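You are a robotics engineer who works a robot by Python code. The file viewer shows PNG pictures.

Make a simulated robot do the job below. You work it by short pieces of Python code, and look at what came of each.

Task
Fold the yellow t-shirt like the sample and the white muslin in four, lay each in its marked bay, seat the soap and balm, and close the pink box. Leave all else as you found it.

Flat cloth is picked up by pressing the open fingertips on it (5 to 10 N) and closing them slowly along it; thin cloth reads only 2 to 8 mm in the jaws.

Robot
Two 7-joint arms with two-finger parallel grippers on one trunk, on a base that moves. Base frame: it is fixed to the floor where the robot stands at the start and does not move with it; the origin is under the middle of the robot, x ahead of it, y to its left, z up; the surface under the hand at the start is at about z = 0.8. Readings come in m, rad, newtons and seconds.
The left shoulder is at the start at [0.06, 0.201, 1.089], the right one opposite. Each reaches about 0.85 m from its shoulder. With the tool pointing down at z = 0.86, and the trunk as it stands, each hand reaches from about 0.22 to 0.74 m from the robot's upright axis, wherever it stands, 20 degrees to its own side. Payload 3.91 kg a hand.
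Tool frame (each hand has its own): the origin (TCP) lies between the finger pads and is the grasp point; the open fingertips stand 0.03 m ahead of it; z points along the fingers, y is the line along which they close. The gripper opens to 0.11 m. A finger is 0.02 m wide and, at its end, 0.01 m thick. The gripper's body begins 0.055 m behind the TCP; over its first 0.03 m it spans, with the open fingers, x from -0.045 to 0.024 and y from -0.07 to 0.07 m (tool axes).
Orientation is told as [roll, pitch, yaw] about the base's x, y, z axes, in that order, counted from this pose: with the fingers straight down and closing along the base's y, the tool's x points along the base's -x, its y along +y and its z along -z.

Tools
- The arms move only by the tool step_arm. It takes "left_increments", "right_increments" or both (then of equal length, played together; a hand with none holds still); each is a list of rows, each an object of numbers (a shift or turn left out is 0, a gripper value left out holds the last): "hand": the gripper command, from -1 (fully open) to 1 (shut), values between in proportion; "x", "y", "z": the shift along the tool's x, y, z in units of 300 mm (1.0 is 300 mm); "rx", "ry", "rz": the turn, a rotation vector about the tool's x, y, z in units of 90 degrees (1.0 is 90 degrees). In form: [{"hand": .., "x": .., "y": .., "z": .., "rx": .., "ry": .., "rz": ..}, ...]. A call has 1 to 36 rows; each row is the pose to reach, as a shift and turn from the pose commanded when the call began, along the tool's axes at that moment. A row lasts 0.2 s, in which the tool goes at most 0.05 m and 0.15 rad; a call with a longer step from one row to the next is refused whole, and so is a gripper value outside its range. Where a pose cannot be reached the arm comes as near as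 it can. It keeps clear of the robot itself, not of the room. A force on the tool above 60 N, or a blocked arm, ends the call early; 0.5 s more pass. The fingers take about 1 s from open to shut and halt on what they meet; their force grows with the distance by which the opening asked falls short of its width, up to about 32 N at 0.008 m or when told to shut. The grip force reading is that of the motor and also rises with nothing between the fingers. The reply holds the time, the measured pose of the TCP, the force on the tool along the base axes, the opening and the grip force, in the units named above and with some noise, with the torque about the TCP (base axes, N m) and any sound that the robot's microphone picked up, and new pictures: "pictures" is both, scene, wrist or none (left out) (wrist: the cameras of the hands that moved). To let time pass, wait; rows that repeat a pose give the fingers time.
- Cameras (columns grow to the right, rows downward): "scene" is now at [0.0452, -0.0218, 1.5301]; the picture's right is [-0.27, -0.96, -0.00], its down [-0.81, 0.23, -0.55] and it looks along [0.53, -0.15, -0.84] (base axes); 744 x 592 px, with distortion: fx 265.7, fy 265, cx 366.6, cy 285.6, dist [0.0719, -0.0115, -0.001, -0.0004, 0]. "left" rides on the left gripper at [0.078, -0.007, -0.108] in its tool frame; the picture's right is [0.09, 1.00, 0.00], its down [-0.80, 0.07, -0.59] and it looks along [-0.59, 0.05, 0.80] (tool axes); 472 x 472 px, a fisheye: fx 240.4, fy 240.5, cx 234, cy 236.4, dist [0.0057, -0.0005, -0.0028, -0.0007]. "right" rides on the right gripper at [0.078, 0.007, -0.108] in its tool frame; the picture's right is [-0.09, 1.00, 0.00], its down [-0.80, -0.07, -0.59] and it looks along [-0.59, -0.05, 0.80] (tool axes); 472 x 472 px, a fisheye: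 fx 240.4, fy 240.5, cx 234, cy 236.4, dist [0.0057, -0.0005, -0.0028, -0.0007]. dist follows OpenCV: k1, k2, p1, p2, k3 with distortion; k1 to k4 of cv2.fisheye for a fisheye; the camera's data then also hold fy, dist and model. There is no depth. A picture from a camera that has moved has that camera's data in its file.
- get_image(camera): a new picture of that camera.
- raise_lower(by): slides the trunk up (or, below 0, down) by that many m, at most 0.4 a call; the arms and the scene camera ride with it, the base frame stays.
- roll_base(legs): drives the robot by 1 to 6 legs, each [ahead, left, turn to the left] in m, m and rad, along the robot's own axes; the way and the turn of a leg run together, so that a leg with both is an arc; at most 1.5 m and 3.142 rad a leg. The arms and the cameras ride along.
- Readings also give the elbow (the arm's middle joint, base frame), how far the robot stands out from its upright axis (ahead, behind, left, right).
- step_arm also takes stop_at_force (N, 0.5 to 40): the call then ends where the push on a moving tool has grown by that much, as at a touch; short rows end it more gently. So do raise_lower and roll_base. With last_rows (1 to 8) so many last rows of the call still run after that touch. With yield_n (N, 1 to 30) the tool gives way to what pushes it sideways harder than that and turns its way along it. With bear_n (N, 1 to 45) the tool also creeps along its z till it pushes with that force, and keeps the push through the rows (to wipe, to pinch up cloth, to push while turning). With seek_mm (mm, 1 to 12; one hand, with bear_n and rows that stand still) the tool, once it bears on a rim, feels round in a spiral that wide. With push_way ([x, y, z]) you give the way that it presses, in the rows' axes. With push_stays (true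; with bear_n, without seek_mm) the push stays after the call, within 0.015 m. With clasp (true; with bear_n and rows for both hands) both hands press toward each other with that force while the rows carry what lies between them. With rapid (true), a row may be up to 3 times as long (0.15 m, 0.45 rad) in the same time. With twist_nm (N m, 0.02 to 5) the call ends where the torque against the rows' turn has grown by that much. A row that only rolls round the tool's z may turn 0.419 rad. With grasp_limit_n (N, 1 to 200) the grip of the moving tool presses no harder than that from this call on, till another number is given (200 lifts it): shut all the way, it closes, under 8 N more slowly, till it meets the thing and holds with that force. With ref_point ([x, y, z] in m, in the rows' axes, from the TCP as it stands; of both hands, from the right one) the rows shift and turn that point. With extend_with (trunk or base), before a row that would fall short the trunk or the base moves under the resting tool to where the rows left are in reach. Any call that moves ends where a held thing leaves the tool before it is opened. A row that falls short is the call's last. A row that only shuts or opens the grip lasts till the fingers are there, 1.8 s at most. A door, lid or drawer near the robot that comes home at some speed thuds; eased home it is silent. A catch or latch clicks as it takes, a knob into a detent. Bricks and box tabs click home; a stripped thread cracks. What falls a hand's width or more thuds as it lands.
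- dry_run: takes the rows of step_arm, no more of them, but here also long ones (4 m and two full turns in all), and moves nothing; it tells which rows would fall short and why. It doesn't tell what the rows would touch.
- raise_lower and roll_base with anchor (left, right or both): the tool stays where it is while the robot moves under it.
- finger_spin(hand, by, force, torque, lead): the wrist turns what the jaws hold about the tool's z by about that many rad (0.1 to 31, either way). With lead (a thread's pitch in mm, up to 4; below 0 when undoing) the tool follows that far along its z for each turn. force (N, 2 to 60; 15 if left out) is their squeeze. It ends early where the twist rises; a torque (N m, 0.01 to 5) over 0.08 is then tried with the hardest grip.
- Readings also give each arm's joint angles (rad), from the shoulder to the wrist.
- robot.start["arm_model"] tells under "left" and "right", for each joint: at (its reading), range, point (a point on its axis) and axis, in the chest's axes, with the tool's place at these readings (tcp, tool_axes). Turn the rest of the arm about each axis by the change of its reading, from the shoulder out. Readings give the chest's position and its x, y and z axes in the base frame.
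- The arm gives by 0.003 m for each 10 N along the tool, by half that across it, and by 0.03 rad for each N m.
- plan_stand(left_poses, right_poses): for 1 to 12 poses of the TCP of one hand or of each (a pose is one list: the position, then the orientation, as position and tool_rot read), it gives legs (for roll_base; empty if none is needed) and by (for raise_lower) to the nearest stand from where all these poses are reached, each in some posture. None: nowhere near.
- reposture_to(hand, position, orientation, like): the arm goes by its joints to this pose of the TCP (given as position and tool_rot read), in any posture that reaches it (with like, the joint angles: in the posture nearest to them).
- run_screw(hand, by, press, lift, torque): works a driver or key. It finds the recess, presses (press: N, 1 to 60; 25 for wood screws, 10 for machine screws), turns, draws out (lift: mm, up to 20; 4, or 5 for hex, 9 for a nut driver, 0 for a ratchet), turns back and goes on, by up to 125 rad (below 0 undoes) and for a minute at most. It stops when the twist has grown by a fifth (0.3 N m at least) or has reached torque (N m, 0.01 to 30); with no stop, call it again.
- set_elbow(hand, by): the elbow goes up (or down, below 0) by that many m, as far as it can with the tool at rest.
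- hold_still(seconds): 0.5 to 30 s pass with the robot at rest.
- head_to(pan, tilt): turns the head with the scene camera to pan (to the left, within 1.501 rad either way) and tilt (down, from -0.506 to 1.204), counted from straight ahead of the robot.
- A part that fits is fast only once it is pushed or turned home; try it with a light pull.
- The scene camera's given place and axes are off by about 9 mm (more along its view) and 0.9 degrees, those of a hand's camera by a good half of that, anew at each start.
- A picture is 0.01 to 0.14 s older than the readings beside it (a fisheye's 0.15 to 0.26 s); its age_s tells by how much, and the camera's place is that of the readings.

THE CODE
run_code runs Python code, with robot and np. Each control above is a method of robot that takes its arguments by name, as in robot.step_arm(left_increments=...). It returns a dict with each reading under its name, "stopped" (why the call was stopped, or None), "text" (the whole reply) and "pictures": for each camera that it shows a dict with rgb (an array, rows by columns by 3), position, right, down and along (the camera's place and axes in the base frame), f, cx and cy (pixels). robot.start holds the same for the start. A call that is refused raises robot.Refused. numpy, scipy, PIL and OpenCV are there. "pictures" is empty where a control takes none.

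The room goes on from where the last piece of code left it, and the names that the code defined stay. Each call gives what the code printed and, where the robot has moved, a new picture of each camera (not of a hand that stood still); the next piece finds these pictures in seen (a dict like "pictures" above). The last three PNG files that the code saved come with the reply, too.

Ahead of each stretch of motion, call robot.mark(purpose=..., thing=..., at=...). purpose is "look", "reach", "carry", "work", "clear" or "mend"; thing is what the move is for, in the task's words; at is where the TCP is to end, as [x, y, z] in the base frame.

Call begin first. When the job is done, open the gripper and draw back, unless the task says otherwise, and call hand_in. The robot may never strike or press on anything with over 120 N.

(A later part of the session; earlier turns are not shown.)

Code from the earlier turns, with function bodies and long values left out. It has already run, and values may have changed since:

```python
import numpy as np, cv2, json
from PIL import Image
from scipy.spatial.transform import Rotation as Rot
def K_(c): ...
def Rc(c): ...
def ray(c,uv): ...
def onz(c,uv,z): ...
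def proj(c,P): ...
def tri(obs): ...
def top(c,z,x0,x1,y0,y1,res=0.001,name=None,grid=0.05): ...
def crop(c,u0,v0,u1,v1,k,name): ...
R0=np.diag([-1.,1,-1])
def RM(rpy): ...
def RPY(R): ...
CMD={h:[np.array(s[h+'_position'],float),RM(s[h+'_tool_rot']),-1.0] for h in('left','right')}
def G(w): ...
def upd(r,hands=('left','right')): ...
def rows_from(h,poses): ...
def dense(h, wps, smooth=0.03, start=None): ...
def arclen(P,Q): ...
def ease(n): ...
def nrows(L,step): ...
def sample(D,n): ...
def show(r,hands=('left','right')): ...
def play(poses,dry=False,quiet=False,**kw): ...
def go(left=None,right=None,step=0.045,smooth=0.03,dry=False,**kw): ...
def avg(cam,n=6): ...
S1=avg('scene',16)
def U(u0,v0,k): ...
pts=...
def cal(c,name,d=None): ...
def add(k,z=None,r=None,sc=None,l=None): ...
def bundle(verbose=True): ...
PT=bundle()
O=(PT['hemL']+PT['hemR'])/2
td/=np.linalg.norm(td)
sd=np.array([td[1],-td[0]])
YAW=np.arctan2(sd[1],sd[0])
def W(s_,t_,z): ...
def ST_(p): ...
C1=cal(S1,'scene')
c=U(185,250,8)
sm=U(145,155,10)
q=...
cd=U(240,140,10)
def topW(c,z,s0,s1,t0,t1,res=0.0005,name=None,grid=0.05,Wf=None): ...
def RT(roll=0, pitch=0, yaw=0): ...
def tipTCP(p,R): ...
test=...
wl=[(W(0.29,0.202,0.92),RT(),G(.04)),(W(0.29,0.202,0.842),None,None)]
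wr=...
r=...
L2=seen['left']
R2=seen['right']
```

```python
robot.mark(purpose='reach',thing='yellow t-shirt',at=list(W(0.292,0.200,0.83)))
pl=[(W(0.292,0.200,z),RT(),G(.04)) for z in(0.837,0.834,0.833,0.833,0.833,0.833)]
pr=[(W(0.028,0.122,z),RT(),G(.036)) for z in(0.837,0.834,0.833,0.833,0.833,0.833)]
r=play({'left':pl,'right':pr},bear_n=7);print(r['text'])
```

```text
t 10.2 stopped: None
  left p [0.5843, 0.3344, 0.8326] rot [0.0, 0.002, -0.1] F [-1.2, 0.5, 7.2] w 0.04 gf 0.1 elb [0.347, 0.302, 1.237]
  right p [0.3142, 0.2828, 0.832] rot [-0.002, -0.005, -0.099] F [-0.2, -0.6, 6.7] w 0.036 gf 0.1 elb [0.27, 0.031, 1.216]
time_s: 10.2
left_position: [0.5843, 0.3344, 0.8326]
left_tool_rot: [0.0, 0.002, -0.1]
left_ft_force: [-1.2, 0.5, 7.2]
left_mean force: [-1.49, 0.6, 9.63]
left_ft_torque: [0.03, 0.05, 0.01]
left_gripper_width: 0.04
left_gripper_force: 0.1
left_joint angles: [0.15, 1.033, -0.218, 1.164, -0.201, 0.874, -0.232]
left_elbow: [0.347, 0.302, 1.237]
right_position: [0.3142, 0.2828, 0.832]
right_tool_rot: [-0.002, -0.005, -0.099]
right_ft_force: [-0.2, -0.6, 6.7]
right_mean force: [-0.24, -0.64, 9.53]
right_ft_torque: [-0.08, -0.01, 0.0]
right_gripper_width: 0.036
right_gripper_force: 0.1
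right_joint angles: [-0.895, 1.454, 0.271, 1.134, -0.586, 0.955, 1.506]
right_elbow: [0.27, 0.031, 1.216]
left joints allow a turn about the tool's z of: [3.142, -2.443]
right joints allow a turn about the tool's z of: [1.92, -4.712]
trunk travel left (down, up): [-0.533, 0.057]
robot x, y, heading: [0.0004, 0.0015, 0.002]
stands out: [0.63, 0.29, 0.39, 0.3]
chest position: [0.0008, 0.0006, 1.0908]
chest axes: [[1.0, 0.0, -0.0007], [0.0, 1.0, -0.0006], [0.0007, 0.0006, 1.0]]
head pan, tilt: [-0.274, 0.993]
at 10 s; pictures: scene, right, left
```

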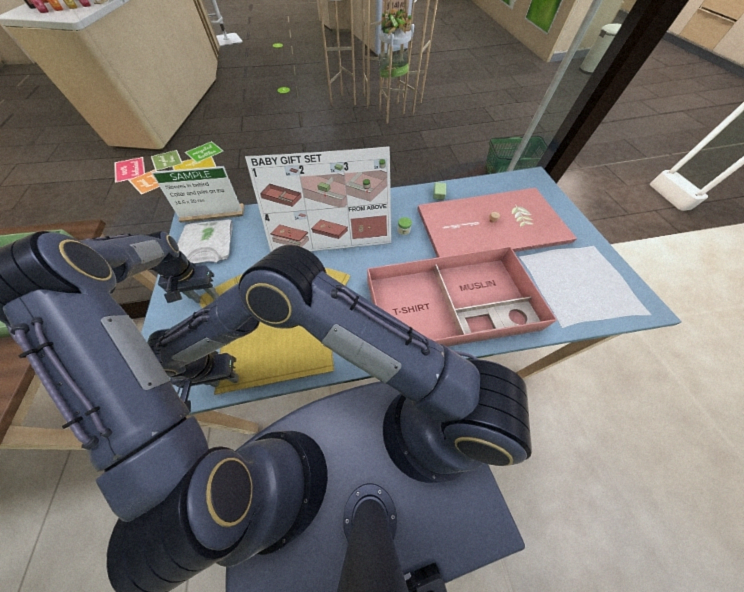

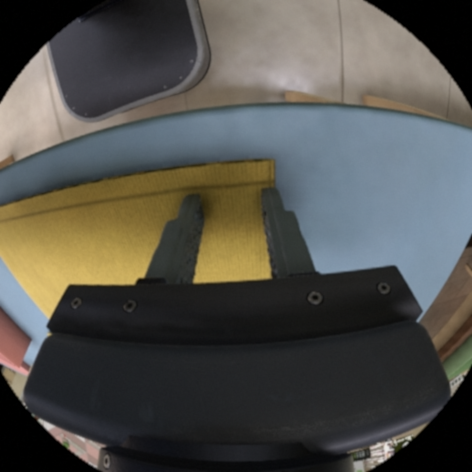

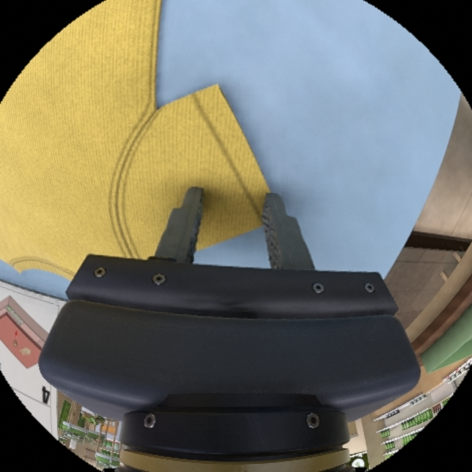

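```python
def pinch(spec,n=8,N=7,**kw):
    # spec: hand -> (opening, shift vector over the closing)
    poses={}
    for h,(w,sh) in spec.items():
        p,R,_=CMD[h];L=[]
        for i in range(1,n+4):
            L.append((p+np.array(sh)*np.clip((i-1)/n,0,1),R,G(w*max(0,1-i/n))))
        poses[h]=L
    return play(poses,bear_n=N,**kw)
T3=np.r_[td,0];S3=np.r_[sd,0]
robot.mark(purpose='work',thing='yellow t-shirt',at=list(W(0.292,0.183,0.832)))
r=pinch({'left':(0.04,-T3*0.017),'right':(0.036,-T3*0.015)})
```

```text
t 13.1 stopped: None
  left p [0.5834, 0.3179, 0.8328] rot [0.004, 0.0, -0.101] F [0.3, 1.9, 5.3] w 0.0048 gf 5.0 elb [0.348, 0.293, 1.241]
  right p [0.3135, 0.2687, 0.8321] rot [0.007, 0.002, -0.101] F [-0.5, 0.5, 8.4] w 0.0053 gf 5.3 elb [0.274, 0.022, 1.225]
at 13 s; pictures: scene, right, left
```

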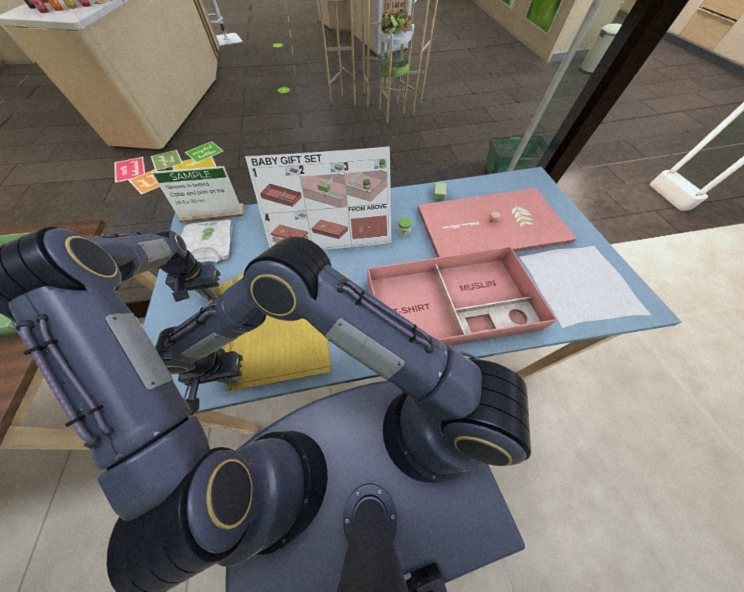

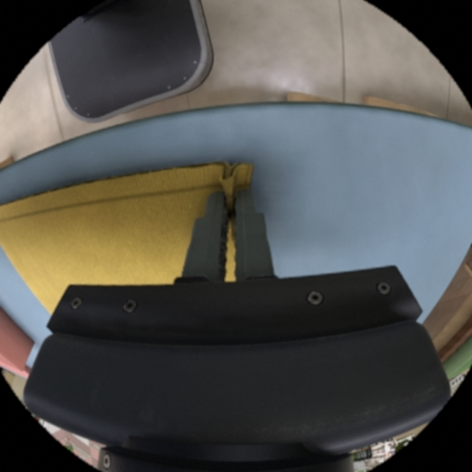

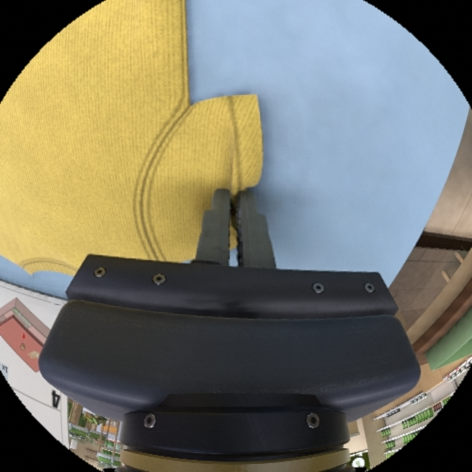

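```python
L3=robot.get_image(camera='left');R3=robot.get_image(camera='right');print(R3['text'])
L3=L3['pictures']['left'];R3=R3['pictures']['right']
im=np.hstack([L3['rgb'][80:270,140:310],R3['rgb'][100:290,150:320]]);crop(im,0,0,340,190,5,'a.png')
topW(cal(seen['scene'],'scene'),0.801,-0.05,0.45,-0.3,0.3,0.0007,'b.png')
i1=topW(cal(L3,'left'),0.801,0.1,0.42,-0.1,0.26,0.0005,grid=0.02);i2=topW(cal(R3,'right'),0.801,-0.06,0.26,-0.18,0.18,0.0005,grid=0.02)
Image.fromarray(np.hstack([i1,i2])).save('c.png')
```

```text
taken
at 13 s; pictures: a.png, b.png, c.png
```

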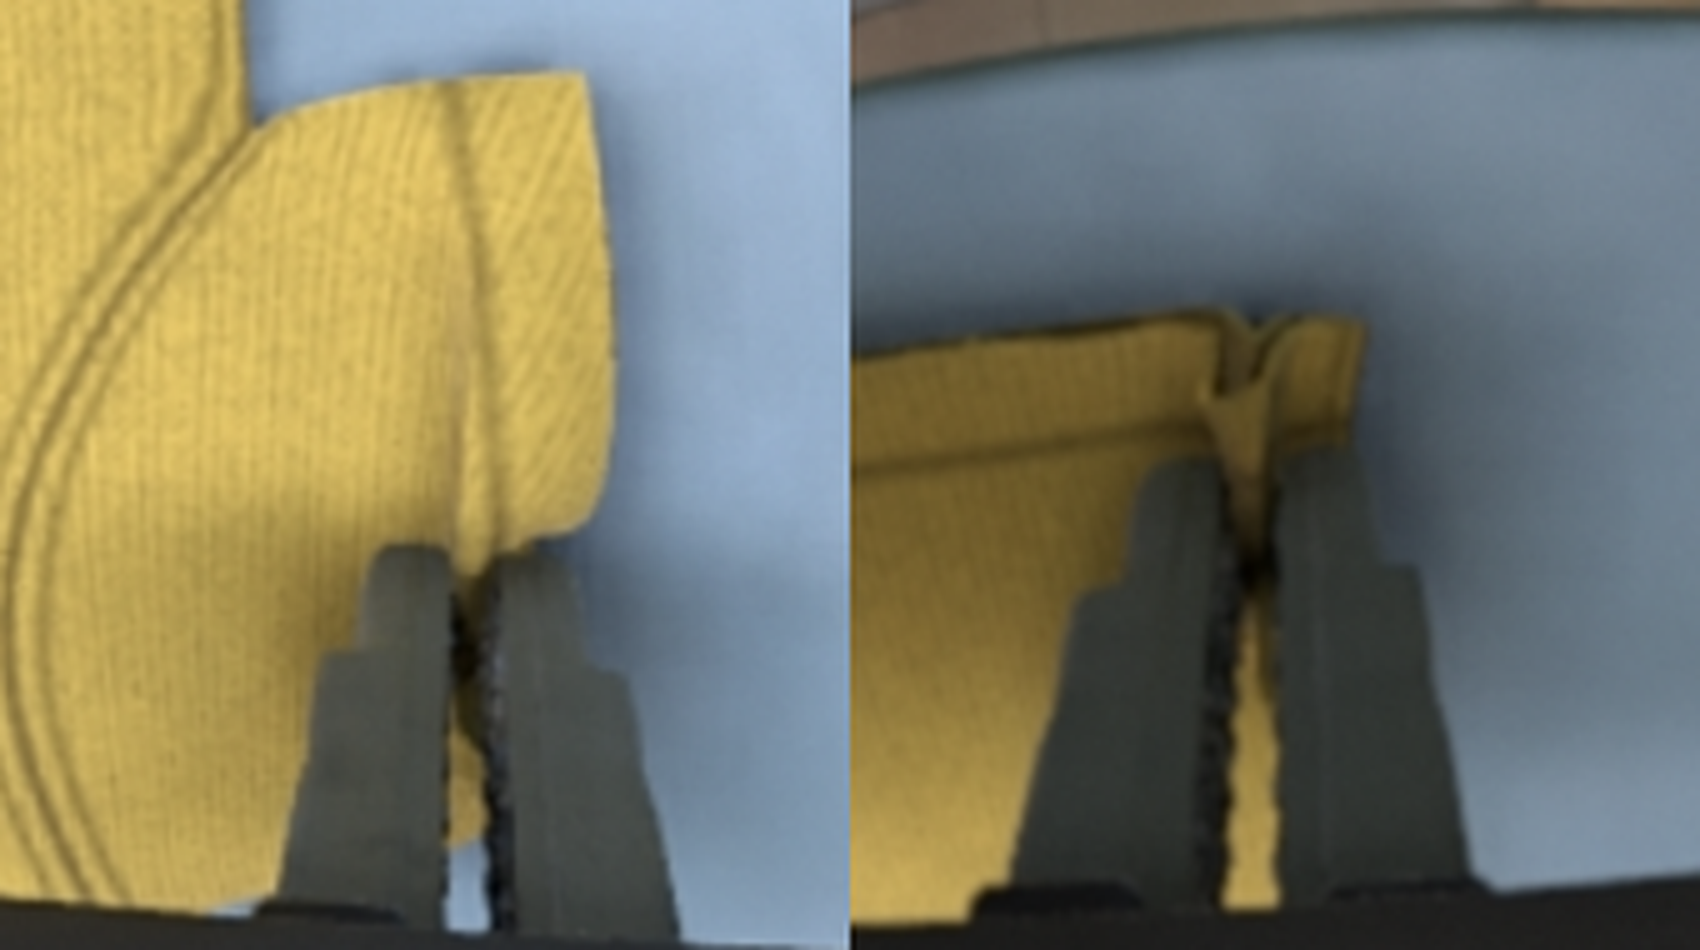

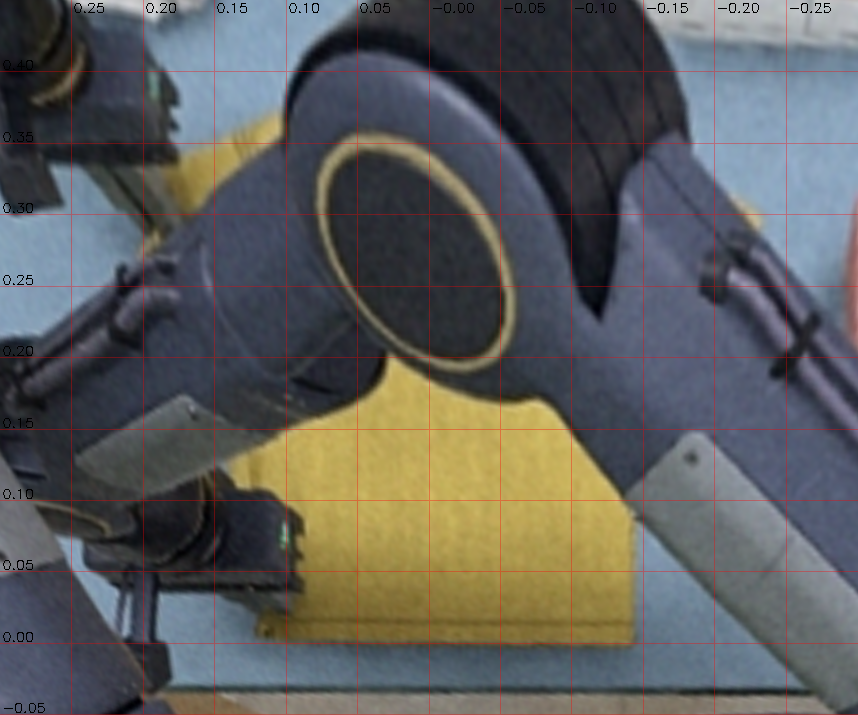

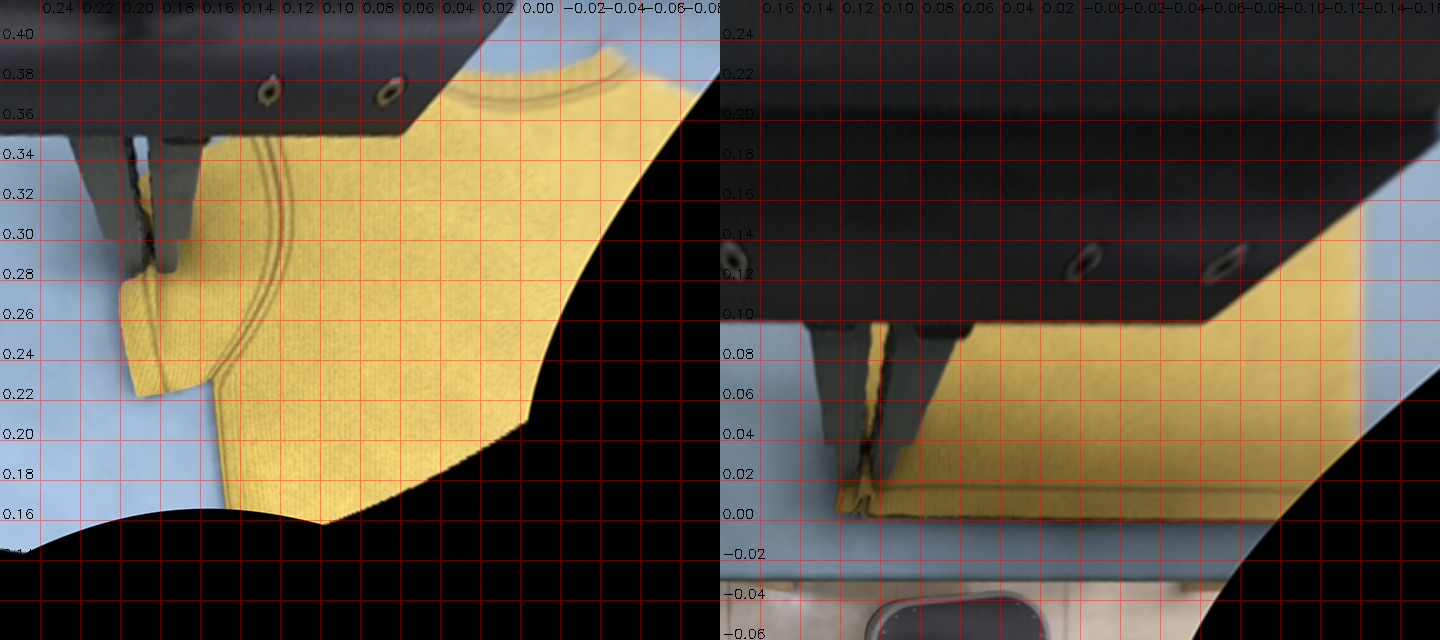

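```python
def arc(Wf,Rf,s0,s1,t0,t1,z0,z1,H,a1,n,g=1.0,pw=1.0):
    out=[]
    for u in ease(n)[0]:
        ph=np.pi*u;f=(1-np.cos(ph))/2
        f=0.75*f+0.25*u
        R=Rf(a1*u**pw)
        out.append((tipTCP(Wf(s0+(s1-s0)*f,t0+(t1-t0)*f,z0+(z1-z0)*u+H*np.sin(ph)),R),R,g))
    return out
for h in CMD: print(h,ST_(CMD[h][0]))
sl,tl=ST_(CMD['left'][0]);sr,tr=ST_(CMD['right'][0])
pl=arc(W,lambda a:RT(a),sl,sl,tl,-0.004,0.805,0.820,0.066,0.76,16)
pr=arc(W,lambda a:RT(a),sr,sr,tr,0.060,0.805,0.820,0.018,0.76,16)
r=play({'left':pl,'right':pr},dry=True)
if 'every row' in r['text']:
    robot.mark(purpose='work',thing='yellow t-shirt',at=list(pl[-1][0]))
    r=play({'left':pl,'right':pr})
```

```text
left [0.2925 0.1849]
right [0.0291 0.1084]
every row is in reach
t 17.4 stopped: None
  left p [0.5609, 0.1079, 0.8399] rot [0.751, -0.002, -0.101] F [0.3, 0.4, 0.3] w 0.0043 gf 3.7 elb [0.348, 0.07, 1.208]
  right p [0.3051, 0.1983, 0.8385] rot [0.752, 0.0, -0.105] F [0.2, 0.0, 0.1] w 0.0048 gf 3.6 elb [0.279, -0.033, 1.285]
at 17 s; pictures: scene, right, left
```

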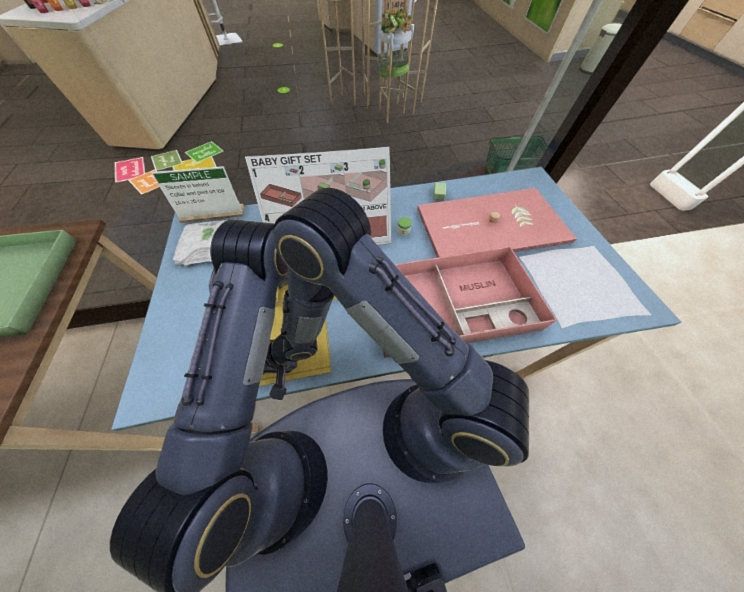

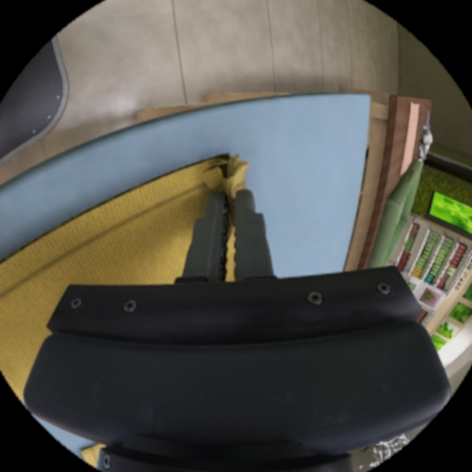

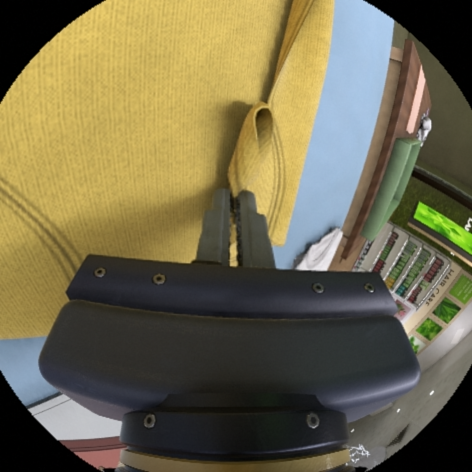

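```python
L3=seen['left'];R3=seen['right']
im=np.hstack([L3['rgb'][0:270,170:370],R3['rgb'][30:300,130:330]]);crop(im,0,0,400,270,4,'a.png')
i1=topW(cal(L3,'left'),0.806,0.1,0.42,-0.18,0.18,0.0005,grid=0.02);i2=topW(cal(R3,'right'),0.803,-0.06,0.26,-0.18,0.18,0.0005,grid=0.02)
Image.fromarray(np.hstack([i1,i2])).save('c.png')
```

```text
at 17 s; pictures: a.png, c.png
```

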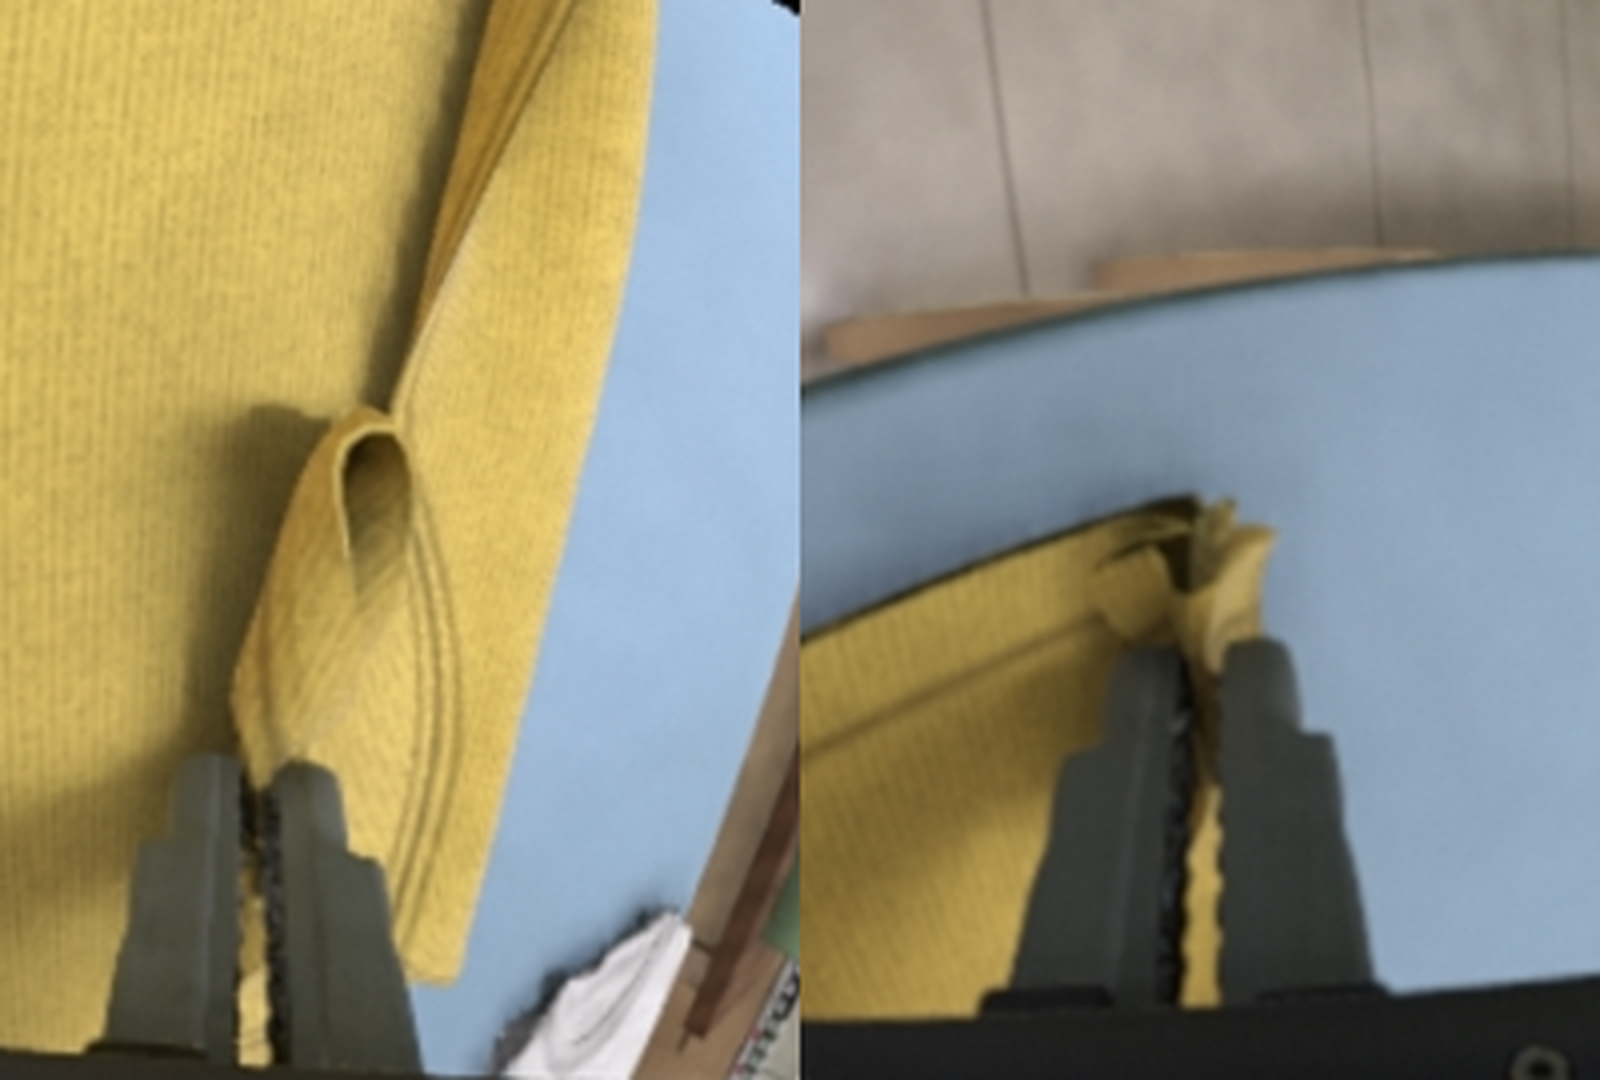

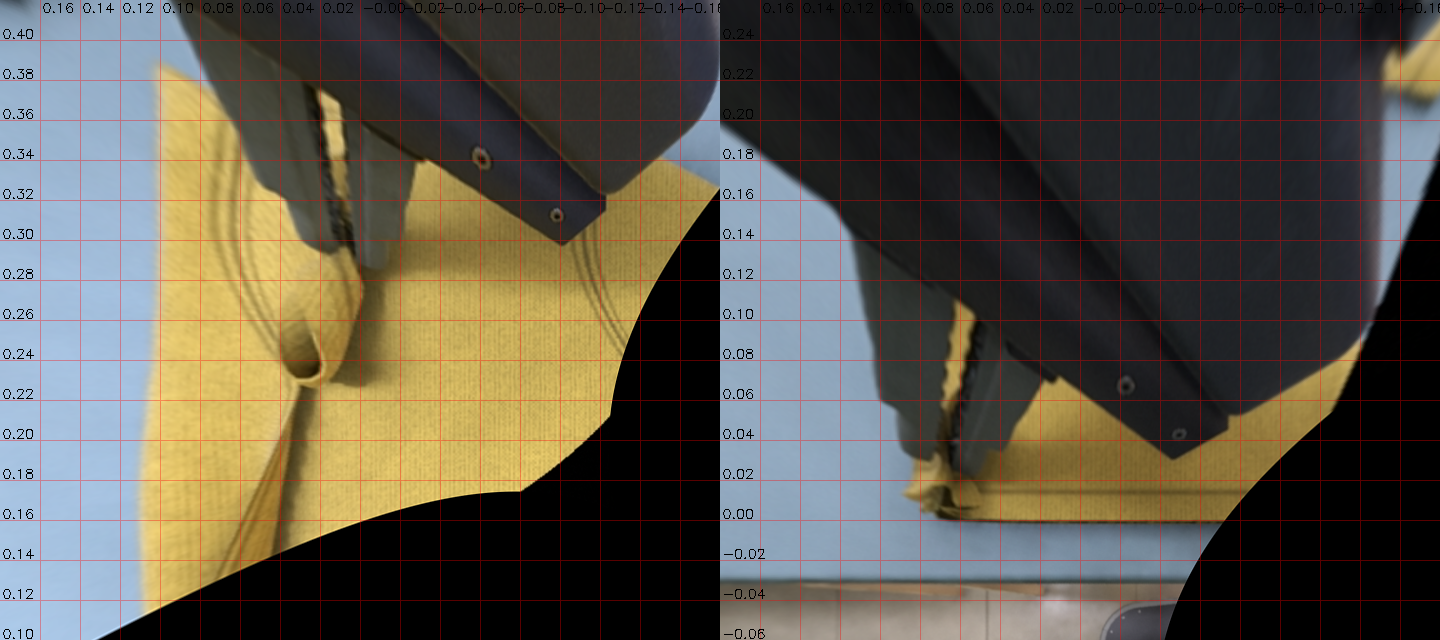

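```python
def release(Wf,Rf,s_,t0,dirn,sw,a0,z0,zs,w=0.02,n=6):
    out=[]
    R=Rf(a0)
    out.append((tipTCP(Wf(s_,t0,z0+0.002),R),R,G(w)))
    out.append((tipTCP(Wf(s_,t0+dirn*0.002,z0+0.004),R),R,G(w)))
    for u in np.linspace(0,1,n+1)[1:]:
        R=Rf(a0*(1-u))
        out.append((tipTCP(Wf(s_,t0+dirn*sw*u**1.15,z0+0.004+(zs-z0-0.004)*u),R),R,G(w)))
    return out
pl=release(W,lambda a:RT(a),sl,-0.004,-1,0.075,0.76,0.820,0.816)
pr=release(W,lambda a:RT(a),sr,0.060,-1,0.075,0.76,0.820,0.816)
def cont(h,poses,wps,n,smooth=0.02): return poses+sample(dense(h,wps,smooth,start=poses[-1]),n)
pl=cont('left',pl,[(W(sl,-0.13,0.868),RT(),G(.04)),(W(0.292,-0.196,0.865),None,None)],5)
pr=cont('right',pr,[(W(sr,-0.06,0.868),RT(),G(.036)),(W(0.028,-0.117,0.865),None,None)],5)
r=play({'left':pl,'right':pr},dry=True)
if 'every row' in r['text']:
    robot.mark(purpose='clear',thing='yellow t-shirt',at=list(pl[-1][0]))
    r=play({'left':pl,'right':pr})
```

```text
every row is in reach
t 21.1 stopped: None
  left p [0.5427, -0.0625, 0.8636] rot [-0.003, -0.002, -0.105] F [-0.1, 0.5, 0.1] w 0.0402 gf 0.1 elb [0.352, 0.1179, 1.238]
  right p [0.2881, 0.0445, 0.8633] rot [-0.009, 0.0, -0.105] F [-0.3, 0.1, 0.1] w 0.0357 gf 0.1 elb [0.272, -0.11, 1.337]
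at 21 s; pictures: scene, right, left
```

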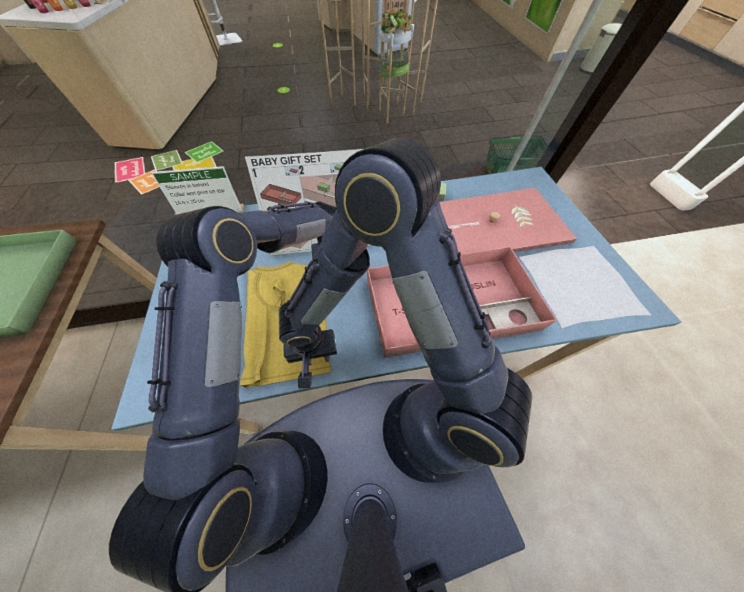

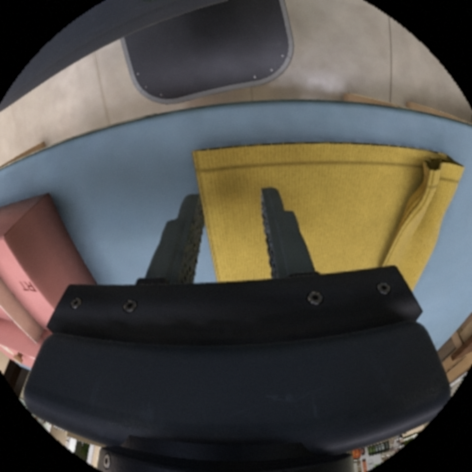

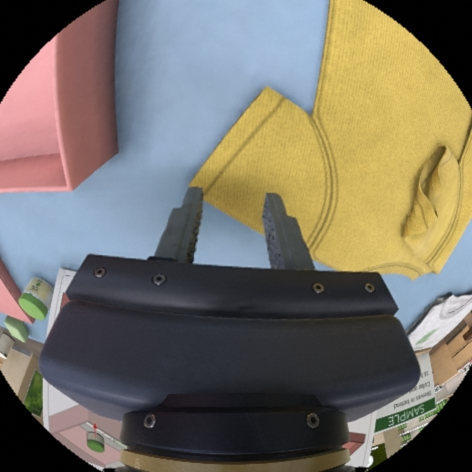

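```python
L3=avg('left',4);R3=avg('right',4);S3_=avg('scene',6)
im=np.hstack([L3['rgb'][100:300,350:472],R3['rgb'][120:320,350:472]]);crop(im,0,0,244,200,6,'a.png')
topW(cal(S3_,'scene'),0.805,-0.05,0.45,-0.2,0.2,0.0005,'b.png',grid=0.02)
i1=topW(cal(L3,'left'),0.802,0.1,0.42,-0.26,0.14,0.0005,grid=0.02);i2=topW(cal(R3,'right'),0.802,-0.06,0.26,-0.18,0.14,0.0005,grid=0.02)
Image.fromarray(np.hstack([i1,i2])).save('c.png')
```

```text
at 21 s; pictures: a.png, b.png, c.png
```

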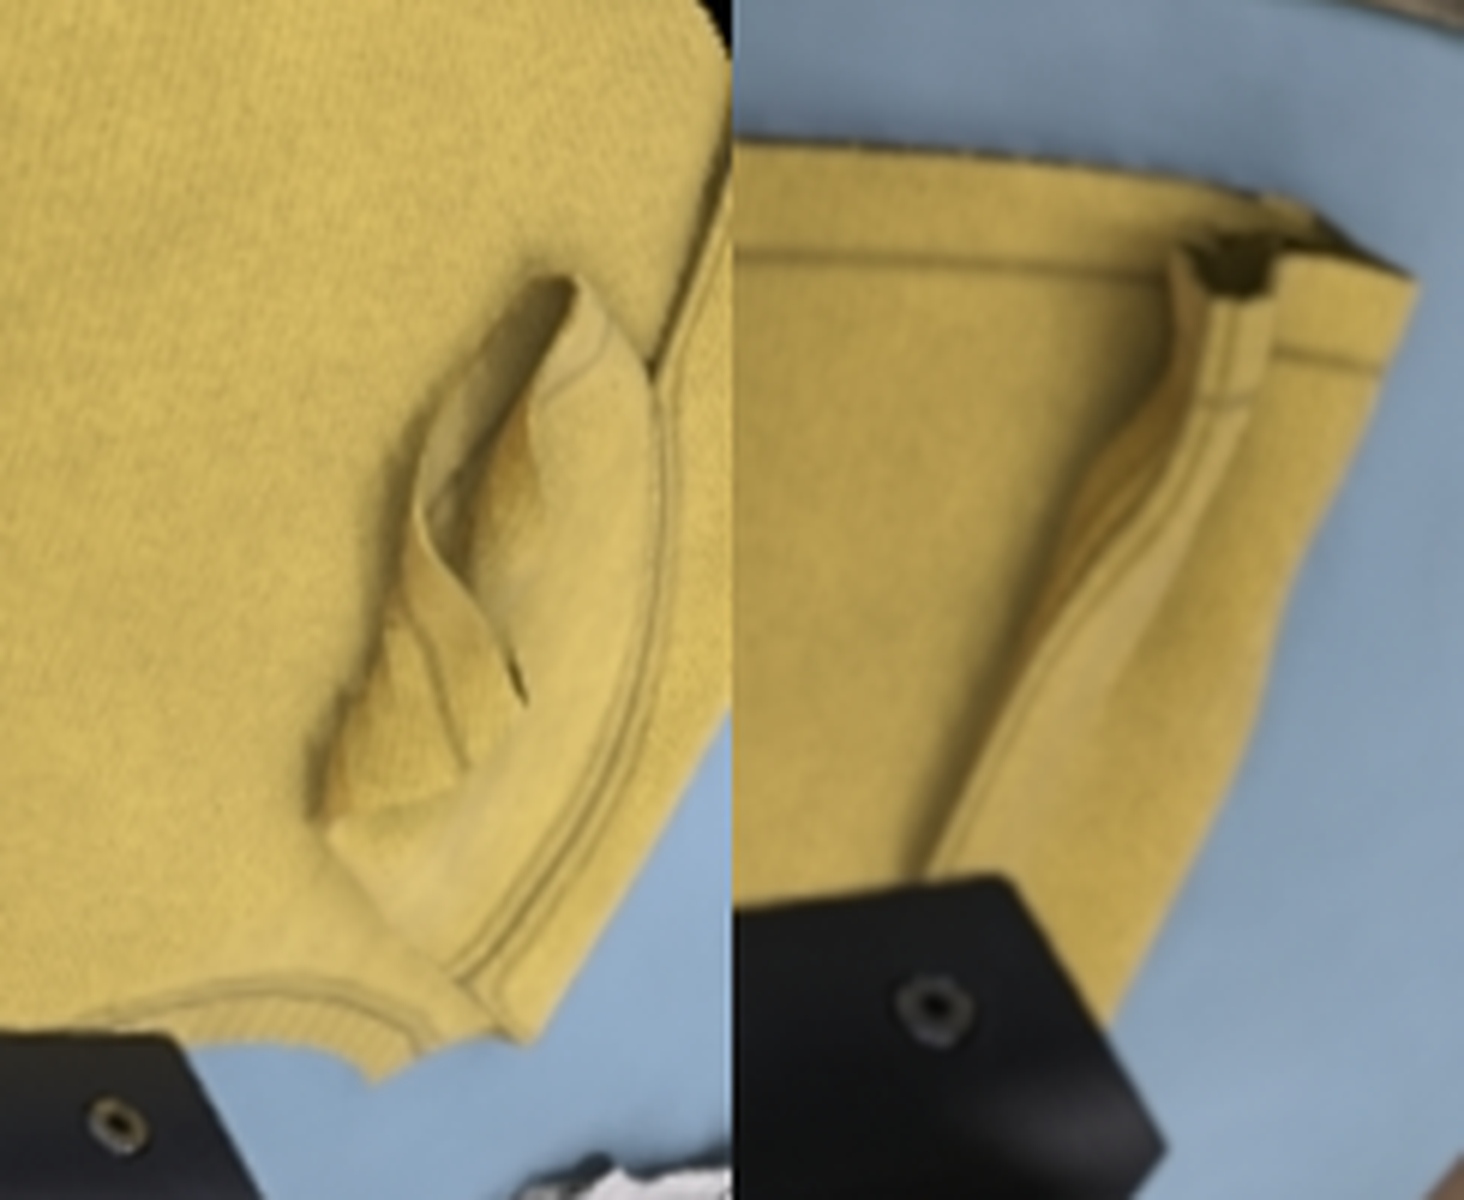

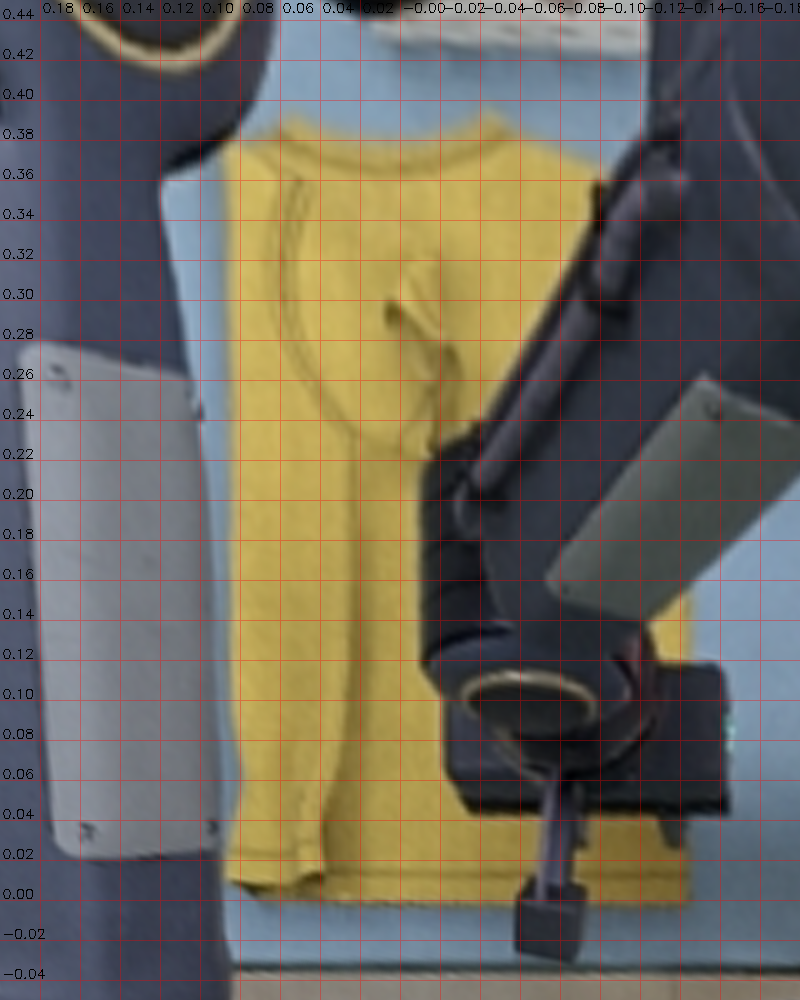

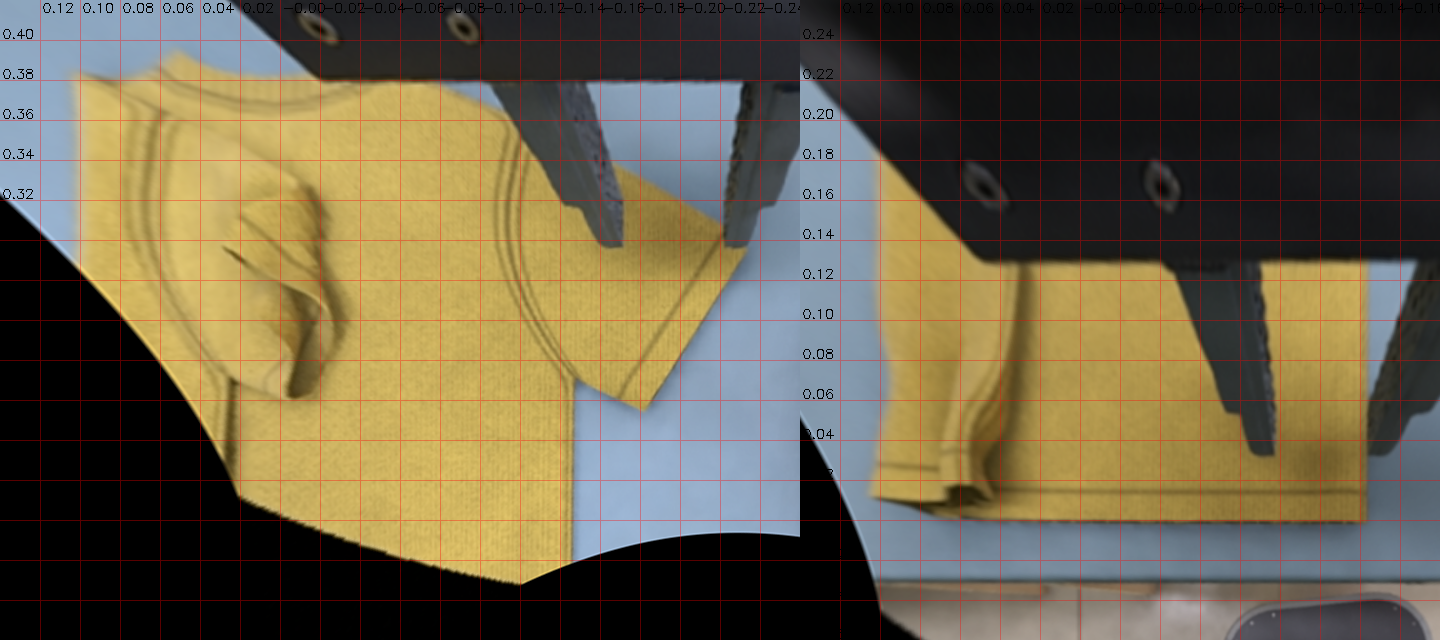

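```python
robot.mark(purpose='reach',thing='yellow t-shirt',at=list(W(0.292,-0.209,0.832)))
zs=(0.853,0.843,0.837,0.834,0.8335,0.8335,0.8335)
pl=[(W(0.292,-0.209 if i else -0.204,z),RT(),G(.030)) for i,z in enumerate(zs)]
pr=[(W(0.024,-0.1245 if i else -0.122,z),RT(),G(.027)) for i,z in enumerate(zs)]
r=play({'left':pl[:3],'right':pr[:3]},quiet=True)
r=play({'left':pl[3:],'right':pr[3:]},bear_n=7)
def pinch(spec,n=6,N=7,**kw):
    poses={}
    for h,(w,sh) in spec.items():
        p,R,_=CMD[h];L=[]
        for i in range(1,n+4):
            L.append((p+np.array(sh)*np.clip(i/(n-0.5),0,1),R,G(w*max(0,1-i/n))))
        poses[h]=L
    return play(poses,bear_n=N,**kw)
robot.mark(purpose='work',thing='yellow t-shirt',at=list(W(0.292,-0.196,0.832)))
r=pinch({'left':(0.030,T3*0.013),'right':(0.027,T3*0.0115)})
def wrists(name='a.png',box=(150,90,320,280),k=5):
    u0,v0,u1,v1=box;ims=[robot.get_image(camera=h)['pictures'][h] for h in('left','right')]
    im=np.hstack([c['rgb'][v0:v1,u0:u1] for c in ims]);crop(im,0,0,im.shape[1],im.shape[0],k,name);return ims
L3,R3=wrists()
i1=topW(cal(L3,'left'),0.802,0.1,0.42,-0.26,0.14,0.0005,grid=0.02);i2=topW(cal(R3,'right'),0.802,-0.06,0.26,-0.18,0.14,0.0005,grid=0.02)
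Image.fromarray(np.hstack([i1,i2])).save('c.png')
for h in CMD: print(h,ST_(CMD[h][0]))
```

```text
t 23.7 stopped: None
  left p [0.5409, -0.0758, 0.8325] rot [-0.003, -0.002, -0.105] F [-0.6, 1.1, 9.2] w 0.0302 gf 0.0 elb [0.357, 0.103, 1.215]
  right p [0.2831, 0.0371, 0.832] rot [-0.003, 0.0, -0.103] F [-1.7, 0.5, 8.3] w 0.0267 gf 0.0 elb [0.28, -0.09, 1.32]
t 25.9 stopped: None
  left p [0.5427, -0.0645, 0.8325] rot [-0.005, -0.007, -0.106] F [-0.1, -2.0, 7.4] w 0.0021 gf 31.7 elb [0.358, 0.111, 1.22]
  right p [0.2843, 0.0477, 0.8322] rot [-0.005, -0.005, -0.105] F [0.6, -1.7, 7.2] w 0.0 gf 24.4 elb [0.278, -0.083, 1.318]
left [ 0.2911 -0.1996]
right [ 0.0226 -0.1144]
at 26 s; pictures: scene, right, left, a.png, c.png
```

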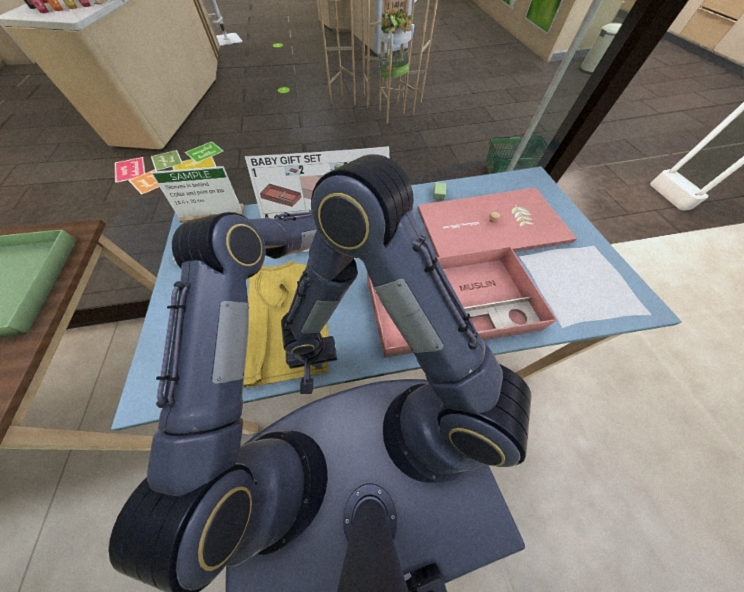

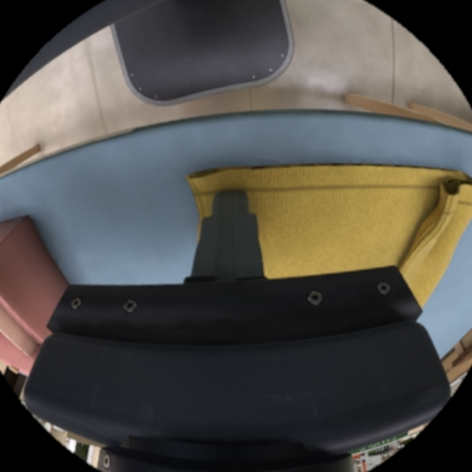

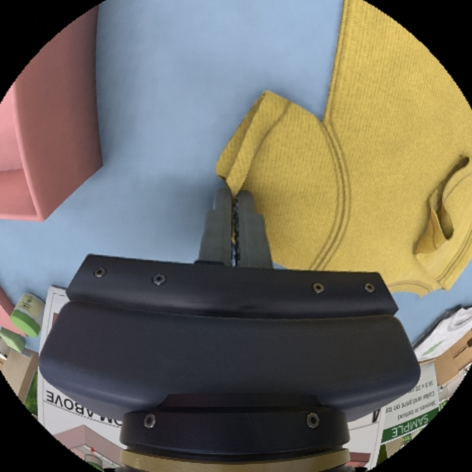

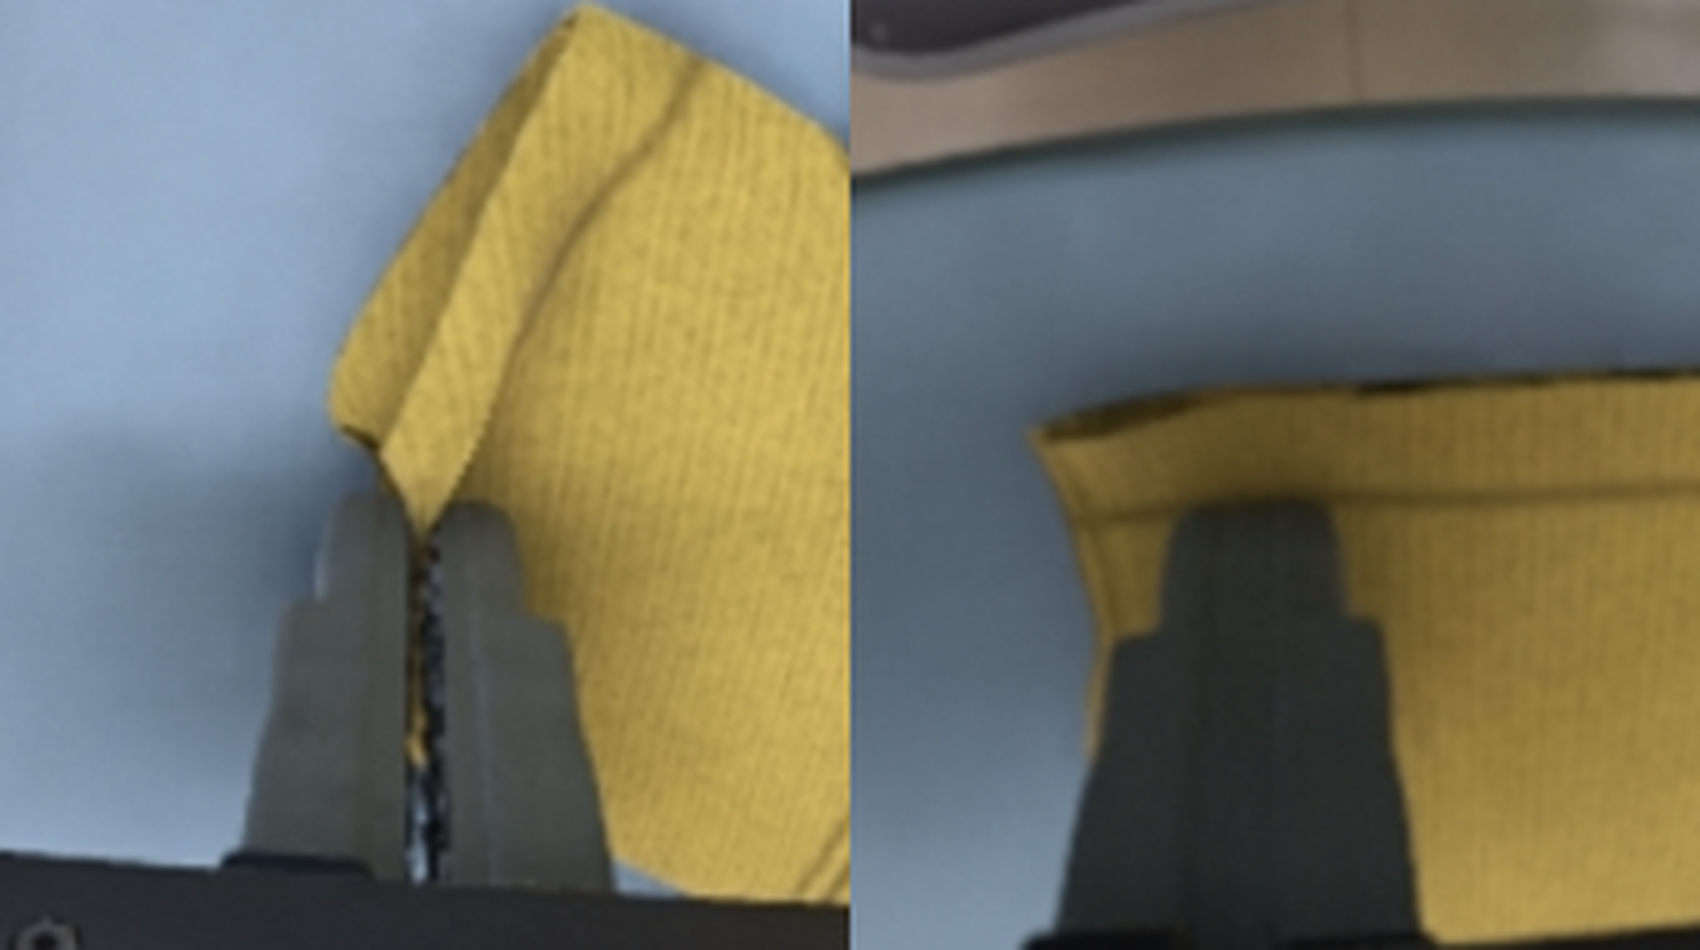

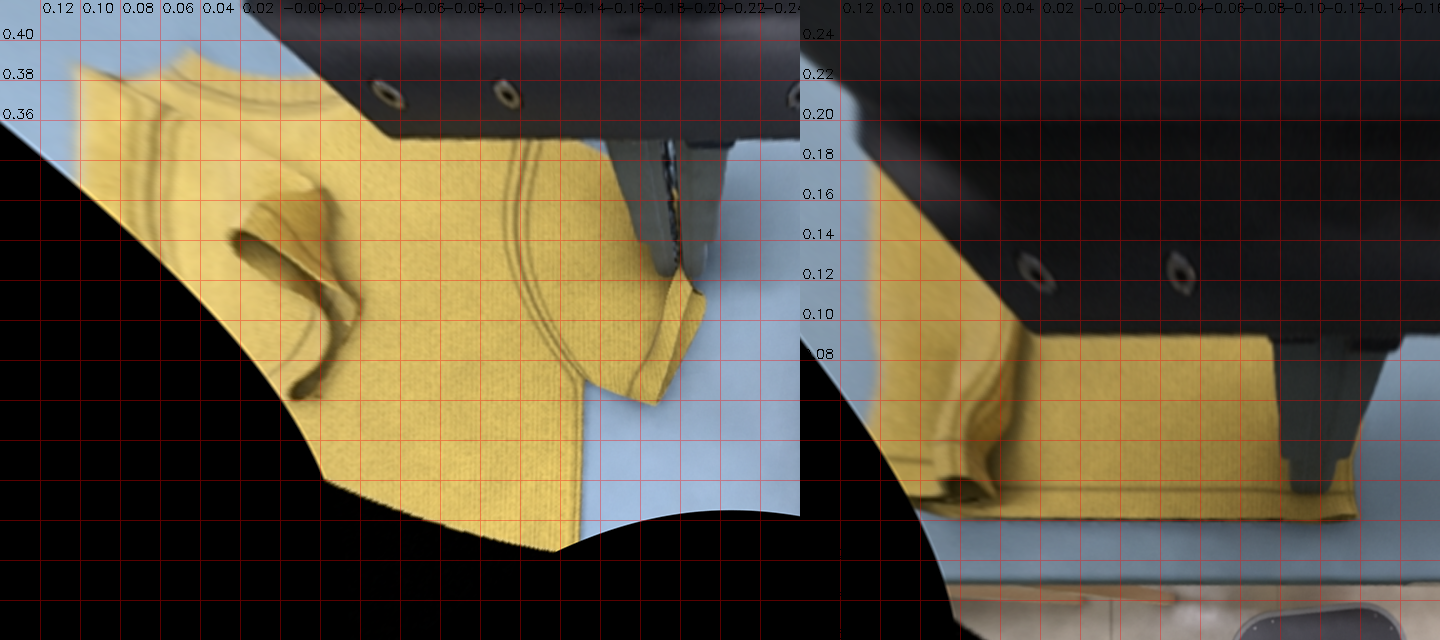

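```python
robot.mark(purpose='mend',thing='yellow t-shirt',at=list(W(0.026,-0.115,0.84)))
r=play({'right':[(W(0.024,-0.1145,0.840),RT(),1),(W(0.025,-0.115,0.842),RT(),G(.037)),(W(0.026,-0.115,0.841),RT(),G(.037))]})
R3=robot.get_image(camera='right')['pictures']['right']
topW(cal(R3,'right'),0.802,-0.04,0.1,-0.18,-0.02,0.0003,'c.png',grid=0.01);
```

```text
t 27.0 stopped: None
  right p [0.2878, 0.0471, 0.8389] rot [-0.003, 0.003, -0.105] F [-0.2, -0.1, -0.2] w 0.037 gf 0.1 elb [0.281, -0.093, 1.32]
at 27 s; pictures: scene, right, c.png
```

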